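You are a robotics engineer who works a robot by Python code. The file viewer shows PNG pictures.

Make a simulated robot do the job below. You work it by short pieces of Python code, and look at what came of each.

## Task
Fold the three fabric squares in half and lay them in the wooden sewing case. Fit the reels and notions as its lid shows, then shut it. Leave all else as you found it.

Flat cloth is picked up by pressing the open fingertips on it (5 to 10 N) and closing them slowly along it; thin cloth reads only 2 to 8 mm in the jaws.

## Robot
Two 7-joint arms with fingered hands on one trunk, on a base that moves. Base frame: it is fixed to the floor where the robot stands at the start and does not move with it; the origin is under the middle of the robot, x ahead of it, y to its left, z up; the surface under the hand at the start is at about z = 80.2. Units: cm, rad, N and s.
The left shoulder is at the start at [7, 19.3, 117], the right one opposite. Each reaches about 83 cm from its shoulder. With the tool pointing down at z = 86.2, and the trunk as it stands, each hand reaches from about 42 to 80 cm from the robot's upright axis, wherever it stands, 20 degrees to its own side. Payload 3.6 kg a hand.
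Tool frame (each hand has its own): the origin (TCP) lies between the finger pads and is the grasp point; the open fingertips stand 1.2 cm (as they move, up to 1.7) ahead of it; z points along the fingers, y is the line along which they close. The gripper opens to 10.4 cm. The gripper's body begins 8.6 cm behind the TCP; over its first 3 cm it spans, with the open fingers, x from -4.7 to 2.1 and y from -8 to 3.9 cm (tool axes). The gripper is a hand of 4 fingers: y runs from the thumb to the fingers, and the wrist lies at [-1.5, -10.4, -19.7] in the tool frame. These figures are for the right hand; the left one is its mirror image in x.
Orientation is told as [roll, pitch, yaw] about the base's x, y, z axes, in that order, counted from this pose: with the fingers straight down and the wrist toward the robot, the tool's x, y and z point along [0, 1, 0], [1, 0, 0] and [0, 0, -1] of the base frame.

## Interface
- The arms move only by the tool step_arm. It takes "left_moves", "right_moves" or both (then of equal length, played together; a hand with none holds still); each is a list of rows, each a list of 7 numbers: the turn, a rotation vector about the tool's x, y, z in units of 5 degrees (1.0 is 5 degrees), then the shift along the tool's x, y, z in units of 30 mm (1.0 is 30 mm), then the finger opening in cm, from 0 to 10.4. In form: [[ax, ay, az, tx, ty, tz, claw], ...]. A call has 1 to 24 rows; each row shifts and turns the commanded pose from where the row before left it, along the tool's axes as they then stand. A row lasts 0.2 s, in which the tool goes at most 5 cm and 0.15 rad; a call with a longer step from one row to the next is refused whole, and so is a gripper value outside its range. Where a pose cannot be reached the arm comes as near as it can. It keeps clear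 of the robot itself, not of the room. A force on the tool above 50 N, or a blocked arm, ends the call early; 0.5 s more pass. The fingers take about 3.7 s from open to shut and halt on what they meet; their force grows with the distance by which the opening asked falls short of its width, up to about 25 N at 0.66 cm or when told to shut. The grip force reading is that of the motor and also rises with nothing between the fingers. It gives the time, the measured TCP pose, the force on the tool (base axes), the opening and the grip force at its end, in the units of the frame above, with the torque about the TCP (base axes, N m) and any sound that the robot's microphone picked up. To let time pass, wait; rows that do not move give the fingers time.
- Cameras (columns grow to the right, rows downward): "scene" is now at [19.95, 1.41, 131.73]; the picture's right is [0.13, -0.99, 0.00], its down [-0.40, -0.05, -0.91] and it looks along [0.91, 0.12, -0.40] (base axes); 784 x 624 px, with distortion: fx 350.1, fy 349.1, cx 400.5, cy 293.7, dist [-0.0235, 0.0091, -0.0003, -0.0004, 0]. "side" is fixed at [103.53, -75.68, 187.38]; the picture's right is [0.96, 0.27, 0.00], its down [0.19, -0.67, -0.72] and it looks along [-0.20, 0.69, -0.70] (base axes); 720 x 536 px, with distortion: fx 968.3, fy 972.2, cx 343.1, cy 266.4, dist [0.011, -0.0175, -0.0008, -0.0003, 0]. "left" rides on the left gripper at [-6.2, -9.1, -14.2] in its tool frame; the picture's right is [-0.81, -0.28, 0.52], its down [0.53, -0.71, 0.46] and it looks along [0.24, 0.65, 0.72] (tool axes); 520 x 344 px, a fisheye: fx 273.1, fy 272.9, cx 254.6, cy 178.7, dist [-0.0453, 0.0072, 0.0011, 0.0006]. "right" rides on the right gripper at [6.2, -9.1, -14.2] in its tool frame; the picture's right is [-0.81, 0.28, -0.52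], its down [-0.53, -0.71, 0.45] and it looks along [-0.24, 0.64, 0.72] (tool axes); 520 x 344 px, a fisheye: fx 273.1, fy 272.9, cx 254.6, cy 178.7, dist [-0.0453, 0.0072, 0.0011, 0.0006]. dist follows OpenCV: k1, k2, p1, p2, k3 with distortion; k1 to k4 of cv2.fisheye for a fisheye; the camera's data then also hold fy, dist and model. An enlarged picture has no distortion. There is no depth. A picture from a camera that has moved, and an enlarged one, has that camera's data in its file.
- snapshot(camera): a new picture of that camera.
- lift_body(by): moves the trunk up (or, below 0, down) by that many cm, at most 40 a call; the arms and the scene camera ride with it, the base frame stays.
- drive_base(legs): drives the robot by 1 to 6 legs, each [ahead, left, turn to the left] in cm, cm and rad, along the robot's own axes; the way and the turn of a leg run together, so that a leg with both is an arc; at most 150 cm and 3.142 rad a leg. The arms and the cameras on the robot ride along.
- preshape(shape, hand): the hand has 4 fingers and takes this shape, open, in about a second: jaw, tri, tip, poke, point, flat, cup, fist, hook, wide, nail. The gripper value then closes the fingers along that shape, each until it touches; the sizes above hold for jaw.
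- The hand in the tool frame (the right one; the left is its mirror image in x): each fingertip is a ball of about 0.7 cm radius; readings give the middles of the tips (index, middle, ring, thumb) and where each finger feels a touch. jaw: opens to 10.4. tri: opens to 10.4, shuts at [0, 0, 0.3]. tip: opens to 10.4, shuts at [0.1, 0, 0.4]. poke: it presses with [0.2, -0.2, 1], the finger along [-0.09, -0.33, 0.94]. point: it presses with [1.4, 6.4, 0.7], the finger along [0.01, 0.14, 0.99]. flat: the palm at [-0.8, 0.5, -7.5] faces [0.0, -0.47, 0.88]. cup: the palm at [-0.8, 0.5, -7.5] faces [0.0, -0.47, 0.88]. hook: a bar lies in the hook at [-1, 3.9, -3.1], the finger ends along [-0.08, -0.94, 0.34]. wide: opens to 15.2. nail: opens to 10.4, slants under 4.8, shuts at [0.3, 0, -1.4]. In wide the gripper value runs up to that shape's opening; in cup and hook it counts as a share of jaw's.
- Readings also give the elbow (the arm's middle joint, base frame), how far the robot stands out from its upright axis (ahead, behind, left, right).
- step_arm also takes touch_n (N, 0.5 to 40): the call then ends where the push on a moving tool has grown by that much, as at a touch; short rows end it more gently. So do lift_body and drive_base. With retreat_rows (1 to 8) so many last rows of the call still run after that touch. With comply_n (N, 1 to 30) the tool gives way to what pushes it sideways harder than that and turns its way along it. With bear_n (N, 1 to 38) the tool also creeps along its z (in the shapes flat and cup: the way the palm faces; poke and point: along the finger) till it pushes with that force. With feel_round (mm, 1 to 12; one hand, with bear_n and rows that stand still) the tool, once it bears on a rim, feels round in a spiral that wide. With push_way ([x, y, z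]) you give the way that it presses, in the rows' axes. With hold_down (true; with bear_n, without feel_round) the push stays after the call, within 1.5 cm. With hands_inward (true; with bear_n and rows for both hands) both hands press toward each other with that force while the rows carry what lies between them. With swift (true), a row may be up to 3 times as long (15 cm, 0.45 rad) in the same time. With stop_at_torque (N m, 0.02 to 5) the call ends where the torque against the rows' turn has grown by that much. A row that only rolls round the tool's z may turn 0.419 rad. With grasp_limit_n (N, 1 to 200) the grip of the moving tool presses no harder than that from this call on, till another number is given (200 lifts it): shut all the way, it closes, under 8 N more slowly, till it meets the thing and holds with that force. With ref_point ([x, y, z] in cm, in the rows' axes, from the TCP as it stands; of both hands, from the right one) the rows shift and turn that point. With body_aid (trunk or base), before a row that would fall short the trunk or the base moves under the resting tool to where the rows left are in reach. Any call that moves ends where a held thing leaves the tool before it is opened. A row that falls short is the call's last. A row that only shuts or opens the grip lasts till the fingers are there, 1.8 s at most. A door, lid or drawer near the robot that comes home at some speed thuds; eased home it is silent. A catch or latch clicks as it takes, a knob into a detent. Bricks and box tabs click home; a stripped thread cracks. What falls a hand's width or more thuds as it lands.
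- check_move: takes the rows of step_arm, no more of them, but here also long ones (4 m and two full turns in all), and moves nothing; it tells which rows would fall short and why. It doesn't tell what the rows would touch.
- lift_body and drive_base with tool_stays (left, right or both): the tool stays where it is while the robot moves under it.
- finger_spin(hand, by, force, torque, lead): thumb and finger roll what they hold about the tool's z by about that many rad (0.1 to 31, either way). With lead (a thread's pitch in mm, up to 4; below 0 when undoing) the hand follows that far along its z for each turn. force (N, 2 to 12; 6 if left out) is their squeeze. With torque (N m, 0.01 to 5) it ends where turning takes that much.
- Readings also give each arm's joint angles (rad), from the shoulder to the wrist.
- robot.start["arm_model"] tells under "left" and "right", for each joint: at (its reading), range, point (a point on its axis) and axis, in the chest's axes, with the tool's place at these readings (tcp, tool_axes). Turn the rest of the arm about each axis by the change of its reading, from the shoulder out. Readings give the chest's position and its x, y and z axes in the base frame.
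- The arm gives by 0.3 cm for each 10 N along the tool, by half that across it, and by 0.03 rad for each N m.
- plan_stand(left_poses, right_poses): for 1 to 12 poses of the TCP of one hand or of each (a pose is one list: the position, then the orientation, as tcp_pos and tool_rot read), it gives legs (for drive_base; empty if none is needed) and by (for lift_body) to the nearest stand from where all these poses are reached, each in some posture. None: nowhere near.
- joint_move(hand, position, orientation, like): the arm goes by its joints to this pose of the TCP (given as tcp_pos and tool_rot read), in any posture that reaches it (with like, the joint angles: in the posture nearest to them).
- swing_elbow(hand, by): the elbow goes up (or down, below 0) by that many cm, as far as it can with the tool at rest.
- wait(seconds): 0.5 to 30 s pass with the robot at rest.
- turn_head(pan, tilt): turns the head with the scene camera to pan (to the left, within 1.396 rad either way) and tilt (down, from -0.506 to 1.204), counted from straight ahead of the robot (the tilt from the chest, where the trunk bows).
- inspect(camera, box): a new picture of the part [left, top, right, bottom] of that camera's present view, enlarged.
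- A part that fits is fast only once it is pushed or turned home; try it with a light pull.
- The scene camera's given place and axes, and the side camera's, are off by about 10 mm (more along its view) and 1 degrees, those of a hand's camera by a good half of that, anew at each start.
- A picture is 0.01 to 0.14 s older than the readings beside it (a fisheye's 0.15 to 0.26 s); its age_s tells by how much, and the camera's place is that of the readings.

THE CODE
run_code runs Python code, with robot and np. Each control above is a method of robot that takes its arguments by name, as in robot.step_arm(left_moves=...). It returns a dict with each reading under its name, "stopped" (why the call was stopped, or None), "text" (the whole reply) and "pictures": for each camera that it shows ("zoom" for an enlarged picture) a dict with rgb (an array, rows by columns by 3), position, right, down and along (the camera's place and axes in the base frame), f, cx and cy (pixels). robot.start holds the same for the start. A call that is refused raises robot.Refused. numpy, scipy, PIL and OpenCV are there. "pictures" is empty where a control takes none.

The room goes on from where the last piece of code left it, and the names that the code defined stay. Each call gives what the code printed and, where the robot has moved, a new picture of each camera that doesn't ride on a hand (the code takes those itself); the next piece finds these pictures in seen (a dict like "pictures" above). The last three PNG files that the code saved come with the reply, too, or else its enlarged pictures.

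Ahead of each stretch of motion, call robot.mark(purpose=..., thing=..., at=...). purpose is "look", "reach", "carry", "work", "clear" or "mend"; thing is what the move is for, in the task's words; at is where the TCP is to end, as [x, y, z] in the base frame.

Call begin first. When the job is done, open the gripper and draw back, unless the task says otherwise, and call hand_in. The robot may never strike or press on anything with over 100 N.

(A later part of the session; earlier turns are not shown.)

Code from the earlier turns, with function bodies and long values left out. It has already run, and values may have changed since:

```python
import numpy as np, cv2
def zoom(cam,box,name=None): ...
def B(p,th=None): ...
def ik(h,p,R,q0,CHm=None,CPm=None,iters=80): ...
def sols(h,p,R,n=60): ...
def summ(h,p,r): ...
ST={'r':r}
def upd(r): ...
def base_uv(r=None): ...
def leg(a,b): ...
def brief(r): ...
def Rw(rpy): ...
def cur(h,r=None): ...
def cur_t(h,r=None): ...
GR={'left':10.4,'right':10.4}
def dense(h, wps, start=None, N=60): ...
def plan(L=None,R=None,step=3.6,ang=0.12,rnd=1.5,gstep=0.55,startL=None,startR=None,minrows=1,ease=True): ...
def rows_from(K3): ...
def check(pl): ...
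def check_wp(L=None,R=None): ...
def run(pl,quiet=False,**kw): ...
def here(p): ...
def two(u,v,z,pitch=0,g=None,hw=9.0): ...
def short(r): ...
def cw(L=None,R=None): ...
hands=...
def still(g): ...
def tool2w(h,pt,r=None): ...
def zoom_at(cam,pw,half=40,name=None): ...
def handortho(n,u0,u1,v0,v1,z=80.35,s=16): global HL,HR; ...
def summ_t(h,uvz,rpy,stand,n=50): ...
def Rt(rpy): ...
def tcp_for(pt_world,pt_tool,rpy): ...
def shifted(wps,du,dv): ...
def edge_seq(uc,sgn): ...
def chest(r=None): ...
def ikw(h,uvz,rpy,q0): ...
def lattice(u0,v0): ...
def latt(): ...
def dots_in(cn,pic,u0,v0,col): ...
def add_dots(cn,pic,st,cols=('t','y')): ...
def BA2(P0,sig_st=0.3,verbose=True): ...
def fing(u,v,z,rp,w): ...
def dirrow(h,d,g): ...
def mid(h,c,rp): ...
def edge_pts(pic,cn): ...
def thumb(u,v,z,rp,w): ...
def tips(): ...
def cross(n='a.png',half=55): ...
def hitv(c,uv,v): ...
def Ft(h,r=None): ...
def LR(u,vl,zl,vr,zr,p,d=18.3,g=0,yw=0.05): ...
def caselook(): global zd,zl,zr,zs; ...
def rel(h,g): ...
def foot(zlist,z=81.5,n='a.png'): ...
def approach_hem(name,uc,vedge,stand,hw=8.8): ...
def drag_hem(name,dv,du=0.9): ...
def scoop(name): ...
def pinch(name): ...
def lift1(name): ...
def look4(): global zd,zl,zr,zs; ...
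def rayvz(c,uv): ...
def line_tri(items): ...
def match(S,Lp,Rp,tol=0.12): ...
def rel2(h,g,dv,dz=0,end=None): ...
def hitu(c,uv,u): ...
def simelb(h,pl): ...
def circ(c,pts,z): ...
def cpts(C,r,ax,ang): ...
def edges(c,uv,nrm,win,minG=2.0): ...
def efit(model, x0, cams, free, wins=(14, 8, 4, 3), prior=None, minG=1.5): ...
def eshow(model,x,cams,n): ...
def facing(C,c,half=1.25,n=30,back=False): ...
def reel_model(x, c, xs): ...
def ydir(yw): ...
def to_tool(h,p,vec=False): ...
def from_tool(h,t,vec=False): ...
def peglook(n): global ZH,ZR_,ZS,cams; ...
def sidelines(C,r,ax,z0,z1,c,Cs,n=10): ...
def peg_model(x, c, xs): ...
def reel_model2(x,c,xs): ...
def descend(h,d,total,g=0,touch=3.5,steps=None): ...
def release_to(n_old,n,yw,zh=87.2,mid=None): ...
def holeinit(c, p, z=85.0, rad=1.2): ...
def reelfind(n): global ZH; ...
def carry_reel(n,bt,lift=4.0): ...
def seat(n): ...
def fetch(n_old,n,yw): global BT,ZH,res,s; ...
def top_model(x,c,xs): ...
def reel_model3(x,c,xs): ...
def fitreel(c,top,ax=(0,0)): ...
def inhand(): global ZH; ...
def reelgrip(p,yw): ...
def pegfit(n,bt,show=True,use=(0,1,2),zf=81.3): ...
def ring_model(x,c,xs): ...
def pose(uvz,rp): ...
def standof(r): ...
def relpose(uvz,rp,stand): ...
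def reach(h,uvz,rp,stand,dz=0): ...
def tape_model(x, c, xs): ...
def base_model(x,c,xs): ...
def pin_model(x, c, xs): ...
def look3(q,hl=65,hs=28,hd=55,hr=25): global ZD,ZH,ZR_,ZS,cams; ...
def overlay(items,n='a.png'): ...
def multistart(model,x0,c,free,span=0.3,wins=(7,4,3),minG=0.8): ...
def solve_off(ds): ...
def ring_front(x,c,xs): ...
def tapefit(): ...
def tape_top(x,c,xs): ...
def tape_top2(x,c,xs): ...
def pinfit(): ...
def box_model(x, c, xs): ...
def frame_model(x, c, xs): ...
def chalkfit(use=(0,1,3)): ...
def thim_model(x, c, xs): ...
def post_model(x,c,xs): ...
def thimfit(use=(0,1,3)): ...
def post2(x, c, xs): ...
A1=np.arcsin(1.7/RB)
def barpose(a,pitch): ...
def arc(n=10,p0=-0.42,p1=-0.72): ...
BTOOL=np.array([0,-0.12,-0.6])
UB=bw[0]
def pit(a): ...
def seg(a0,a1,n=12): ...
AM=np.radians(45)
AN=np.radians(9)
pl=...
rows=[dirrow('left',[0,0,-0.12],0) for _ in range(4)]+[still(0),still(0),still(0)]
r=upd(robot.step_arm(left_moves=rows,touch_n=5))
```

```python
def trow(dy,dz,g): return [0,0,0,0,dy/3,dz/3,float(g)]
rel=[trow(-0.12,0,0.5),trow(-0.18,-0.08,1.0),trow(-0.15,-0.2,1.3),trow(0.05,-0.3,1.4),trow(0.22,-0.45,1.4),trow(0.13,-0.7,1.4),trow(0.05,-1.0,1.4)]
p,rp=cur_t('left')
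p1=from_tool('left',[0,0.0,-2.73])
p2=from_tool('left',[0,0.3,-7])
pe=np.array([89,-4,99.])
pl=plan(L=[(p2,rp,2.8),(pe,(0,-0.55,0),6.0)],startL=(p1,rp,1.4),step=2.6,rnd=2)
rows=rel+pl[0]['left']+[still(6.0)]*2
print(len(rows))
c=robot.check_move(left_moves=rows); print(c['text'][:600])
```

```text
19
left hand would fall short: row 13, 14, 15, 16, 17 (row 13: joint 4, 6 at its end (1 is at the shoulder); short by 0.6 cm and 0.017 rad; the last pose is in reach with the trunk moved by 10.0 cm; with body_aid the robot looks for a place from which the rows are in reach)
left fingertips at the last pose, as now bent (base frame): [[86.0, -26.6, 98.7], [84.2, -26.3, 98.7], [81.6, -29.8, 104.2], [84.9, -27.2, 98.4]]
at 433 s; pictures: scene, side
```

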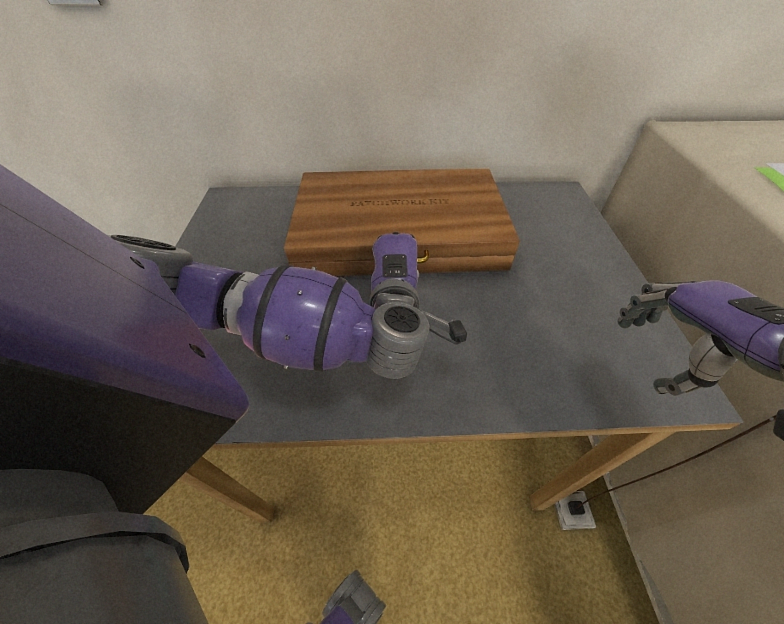

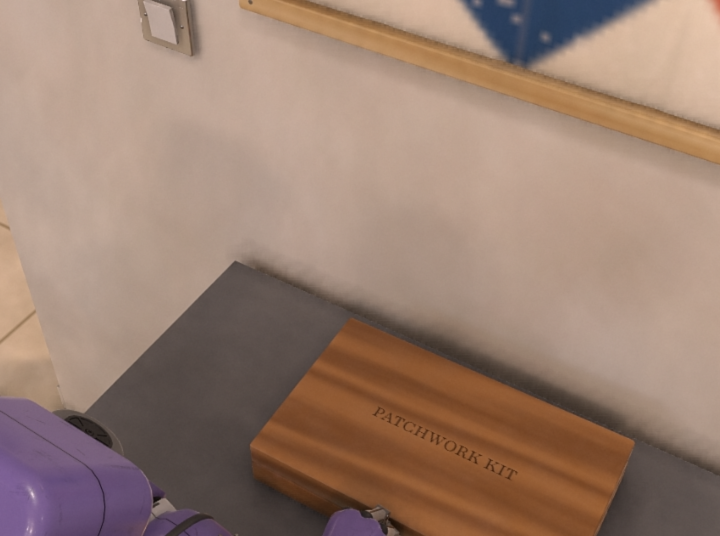

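```python
for pe,rpe in [([93,-3,98],(0,-0.35,0)),([93,-3,98],(0,-0.35,-0.3)),([94,-4,97],(0,-0.3,-0.4)),([92,-2,99],(0,-0.3,-0.3)),([96,-4,98],(0,-0.3,-0.3))]:
    pl=plan(L=[(p2,(rp[0],rp[1]+0.1,rpe[2]*0.25),2.8),(np.array(pe,float),rpe,6.0)],startL=(p1,rp,1.4),step=2.6,rnd=2,ang=0.09)
    rows=rel+pl[0]['left']
    c=robot.check_move(left_moves=rows); print(pe,rpe,len(rows),c['text'][:200].split('\n')[0])
```

```text
[93, -3, 98] (0, -0.35, 0) 17 left hand would fall short: row 14, 15, 16, 17 (row 14: joint 4, 6 at its end (1 is at the shoulder); short by 1.0 cm and 0.017 rad; the last pose is in reach with the trunk moved by 5.0 cm; with body
[93, -3, 98] (0, -0.35, -0.3) 17 left hand would fall short: row 13, 14, 15, 16, 17 (row 13: joint 4 at its end (1 is at the shoulder); short by 1.2 cm and 0.052 rad; the last pose is in reach with the trunk moved by 10.0 cm; with bo
[94, -4, 97] (0, -0.3, -0.4) 17 left hand would fall short: row 13, 14, 15, 16, 17 (row 13: joint 4 at its end (1 is at the shoulder); short by 1.4 cm and 0.07 rad; the last pose is in reach with the trunk moved by 10.0 cm; with bod
[92, -2, 99] (0, -0.3, -0.3) 17 left hand would fall short: row 13, 14, 15, 16, 17 (row 13: joint 4 at its end (1 is at the shoulder); short by 1.3 cm and 0.052 rad; the last pose is in reach with the trunk moved by 10.0 cm; with bo
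[96, -4, 98] (0, -0.3, -0.3) 17 left hand would fall short: row 13, 14, 15, 16, 17 (row 13: joint 4 at its end (1 is at the shoulder); short by 0.8 cm and 0.035 rad; the last pose is in reach with the trunk moved by 10.0 cm; with bo
at 433 s; pictures: scene, side
```

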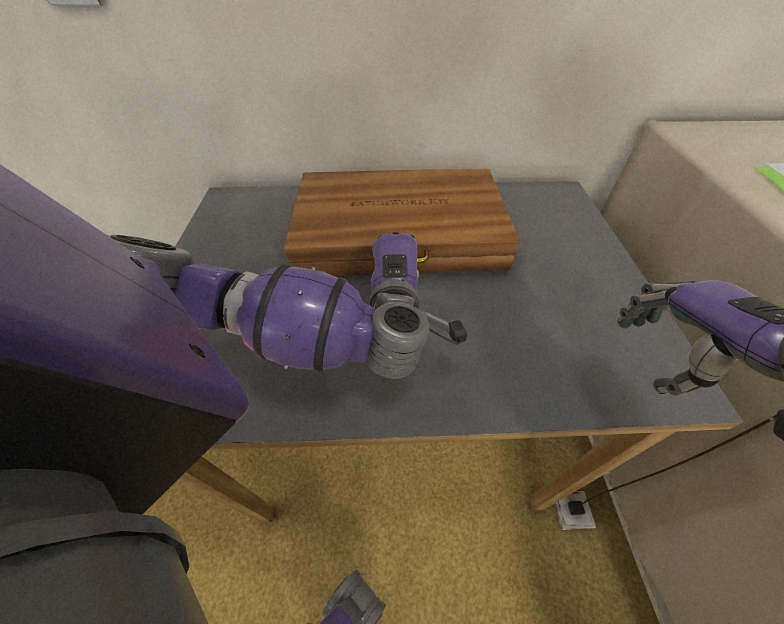

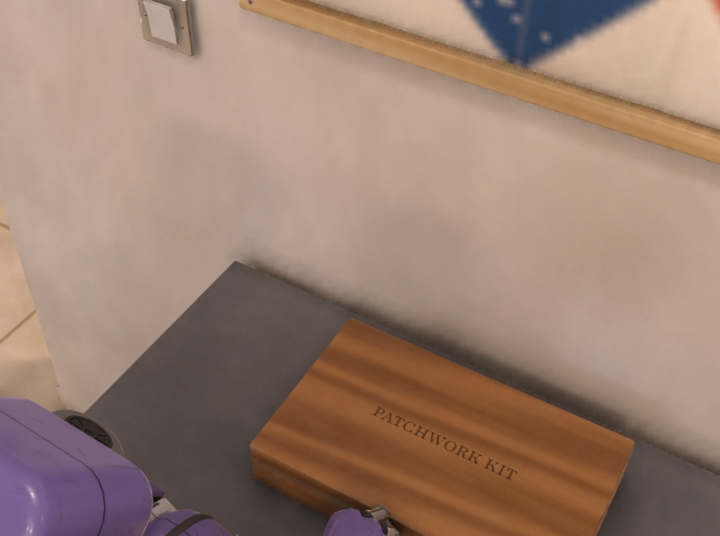

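```python
opts=[([94,-2,98],(0,-0.2,0.3)),([95,-3,98],(0,-0.1,0.3)),([96,-2,99],(0,-0.2,0.45)),([94,-1,98],(0,0.0,0.2)),([97,-3,99],(0,-0.1,0.5))]
for pe,rpe in opts:
    pl=plan(L=[(p2,(rp[0],rp[1]+0.13,rpe[2]*0.25),2.8),(np.array(pe,float),rpe,6.0)],startL=(p1,rp,1.4),step=2.6,rnd=2,ang=0.1)
    rows=rel+pl[0]['left']
    c=robot.check_move(left_moves=rows); print(pe,rpe,len(rows),c['text'][:200].split('\n')[0])
```

```text
[94, -2, 98] (0, -0.2, 0.3) 17 every row is in reach
[95, -3, 98] (0, -0.1, 0.3) 17 every row is in reach
[96, -2, 99] (0, -0.2, 0.45) 17 every row is in reach
[94, -1, 98] (0, 0.0, 0.2) 18 every row is in reach
[97, -3, 99] (0, -0.1, 0.5) 18 every row is in reach
at 433 s; pictures: scene, side
```

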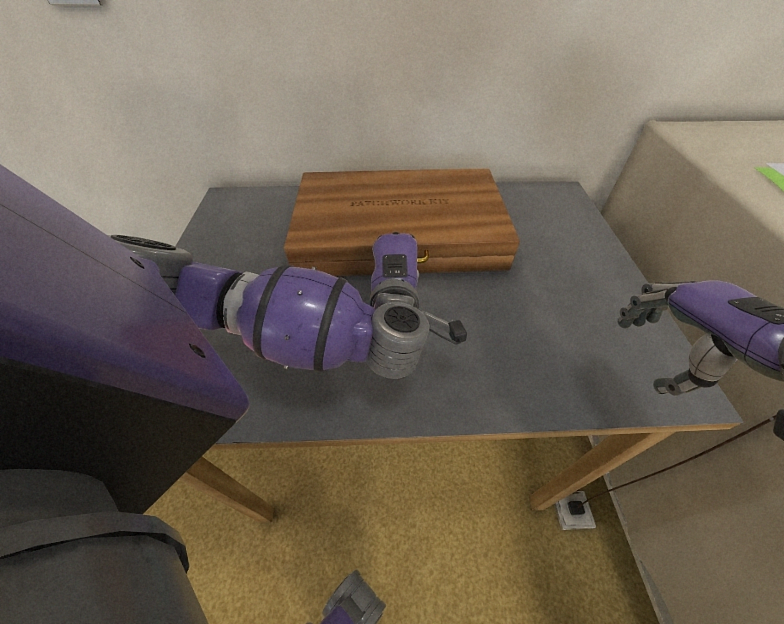

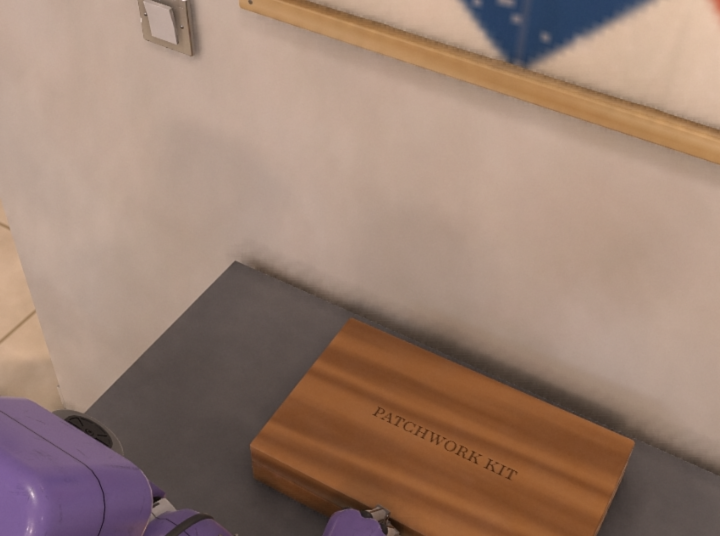

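```python
pe,rpe=np.array([95,-3,98.]),(0,-0.1,0.3)
robot.mark(purpose='clear',thing='sewing case lid handle',at=[float(x) for x in B(pe)])
r=upd(robot.step_arm(left_moves=rel,touch_n=7)); GR['left']=1.4; brief(r)
if not r['stopped']:
    pl=plan(L=[(p2,(rp[0],rp[1]+0.13,rpe[2]*0.25),2.8),(pe,rpe,6.0)],step=2.6,rnd=2,ang=0.1)
    r=upd(robot.step_arm(left_moves=pl[0]['left']+[still(6.0)]*2)); GR['left']=6.0; brief(r)
z=zoom_at('scene',B([UB,15,85]),130,'a.png')
z=zoom_at('scene',B([111,9,84]),30,'b.png')
hands('c.png')
```

```text
t=435.9 stopped=None base=[ 83.922 -52.788   0.742]
 l uvz=[93.64  5.43 87.07] rpy=[-0.005 -0.747  0.002] F=[-0.6 -1.5 -1. ] w=1.45 gf=0.1 elbow=[ 64. -10. 100.] q=[ 0.78  1.01 -0.95  2.17 -0.57 -1.8   1.74]
 r uvz=[120.23 -17.15  93.98] rpy=[-0.    -0.202  0.1  ] F=[ 0.  -0.5  0. ] w=6.12 gf=0.1 elbow=[126. -57.  98.] q=[ 1.26  0.47 -0.76  1.96  0.9  -1.25  0.1 ]
left joints allow a turn about the tool's z of: [5.585, -3.316] | chest position: [71.8, -70.15, 118.13]
t=438.5 stopped=None base=[ 83.922 -52.788   0.742]
 l uvz=[95.   -3.   97.98] rpy=[ 0.    -0.101  0.302] F=[-0.1 -0.2 -0.2] w=5.89 gf=0.0 elbow=[ 93. -28.  91.] q=[ 0.94 -0.25  0.1   2.36 -1.07 -2.01  0.22]
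 r uvz=[120.22 -17.14  93.98] rpy=[-0.    -0.202  0.1  ] F=[-0.  -0.3  0. ] w=6.12 gf=0.2 elbow=[126. -57.  98.] q=[ 1.26  0.47 -0.76  1.97  0.9  -1.25  0.1 ]
left_mean force: [-0.32, -0.4, -0.28] | right_mean force: [0.13, -0.46, 0.07] | left joints allow a turn about the tool's z of: [0.873, -0.698] | chest position: [71.8, -70.14, 118.08]
at 439 s; pictures: scene, side, a.png, b.png, c.png
```

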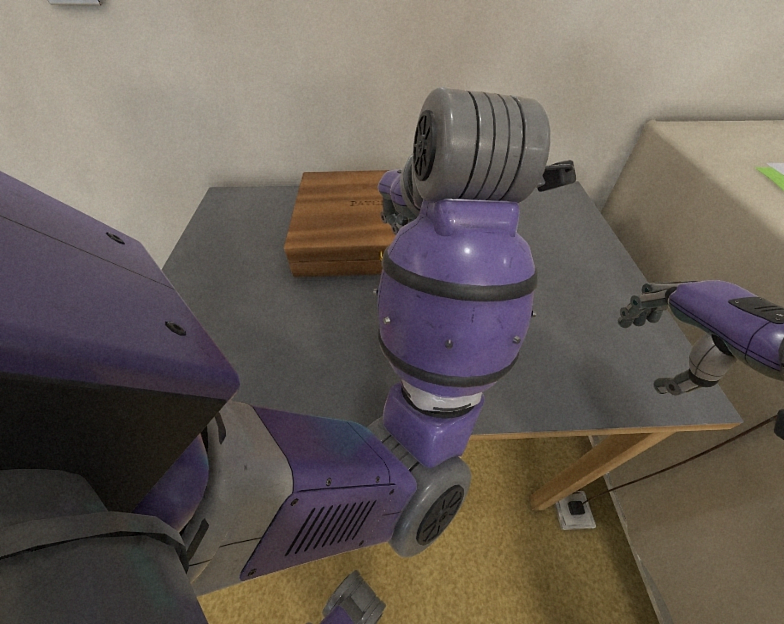

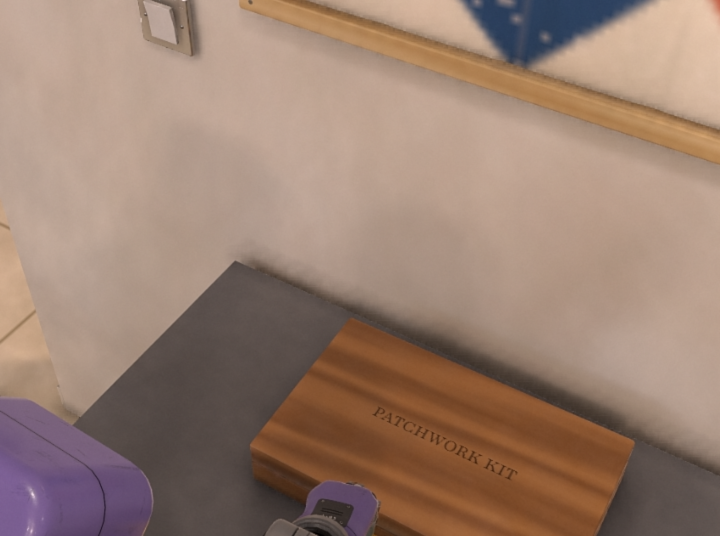

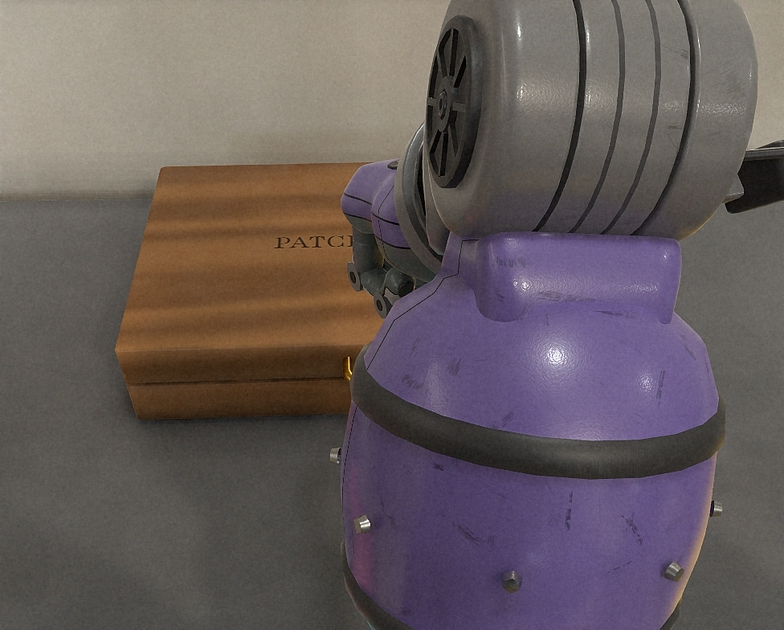

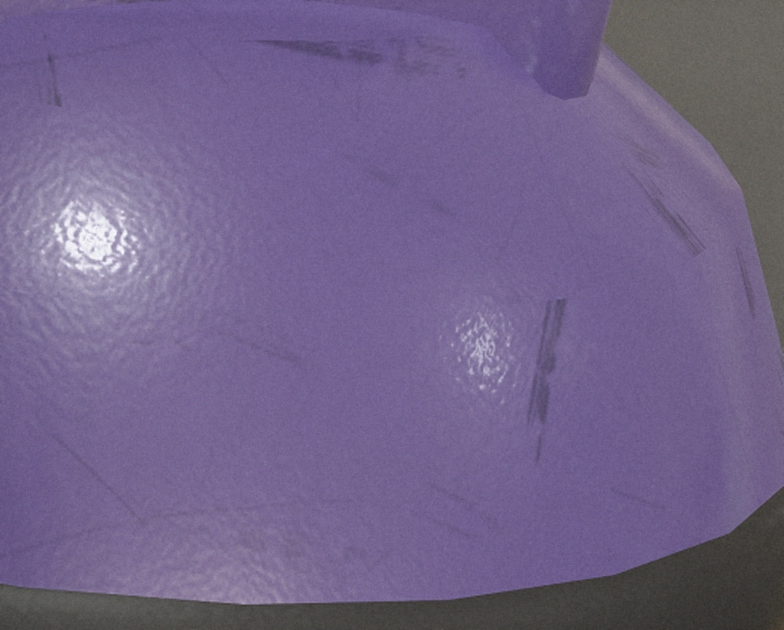

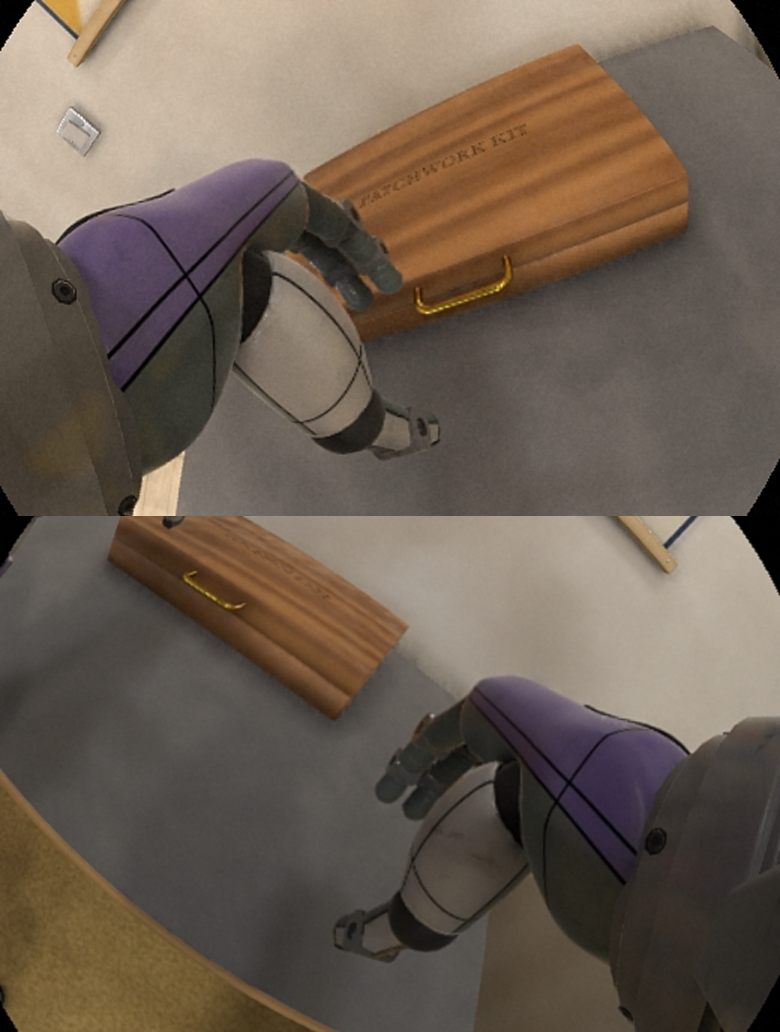

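```python
z=zoom_at('scene',B([77,9,84]),30,'a.png')
z=zoom('right',[190,55,290,145],'b.png')
z=zoom('left',[370,80,480,190],'c.png')
print(ST['r']['left_touch'],ST['r']['right_touch'] if 'right_touch' in ST['r'] else None) if 'left_touch' in ST['r'] else print('no touch')
```

```text
no touch
at 439 s; pictures: a.png, b.png, c.png
```

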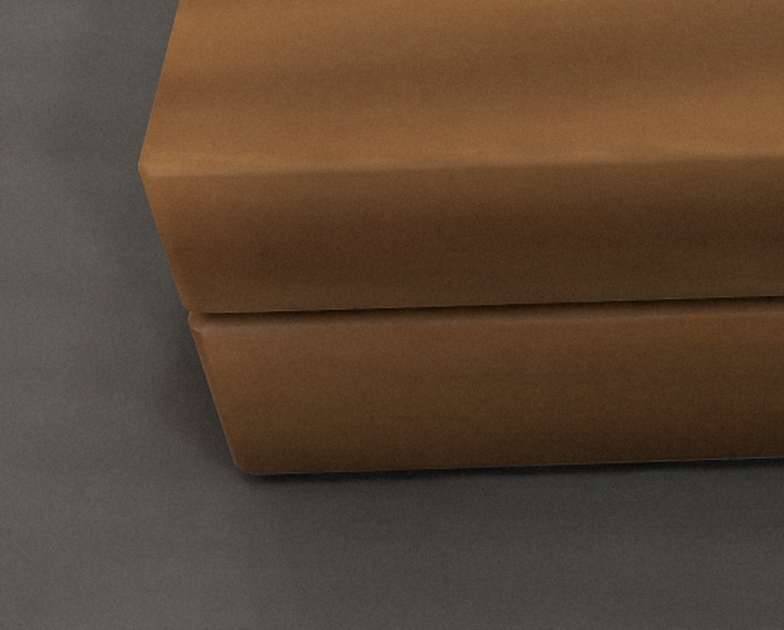

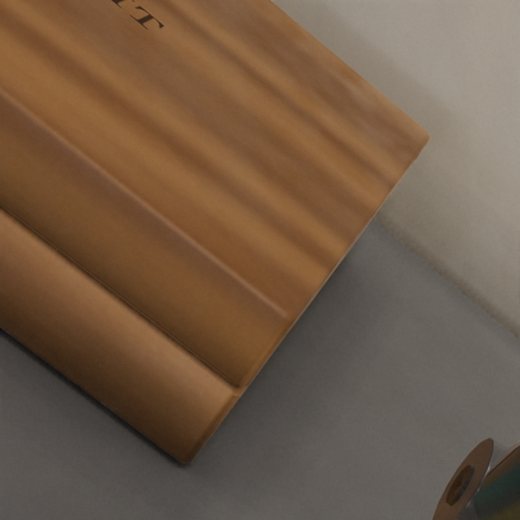

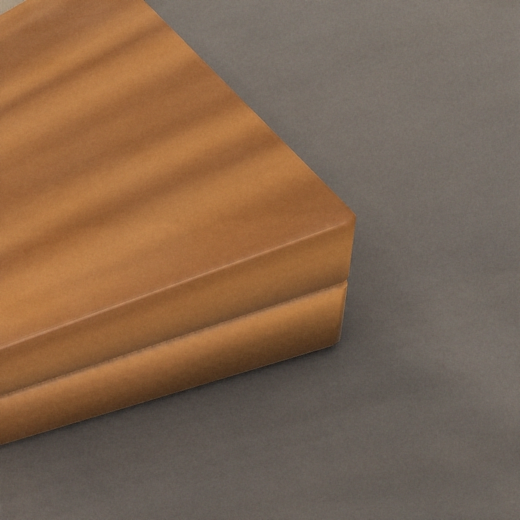

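Request:
hand_in()

```text
Handed in.
```

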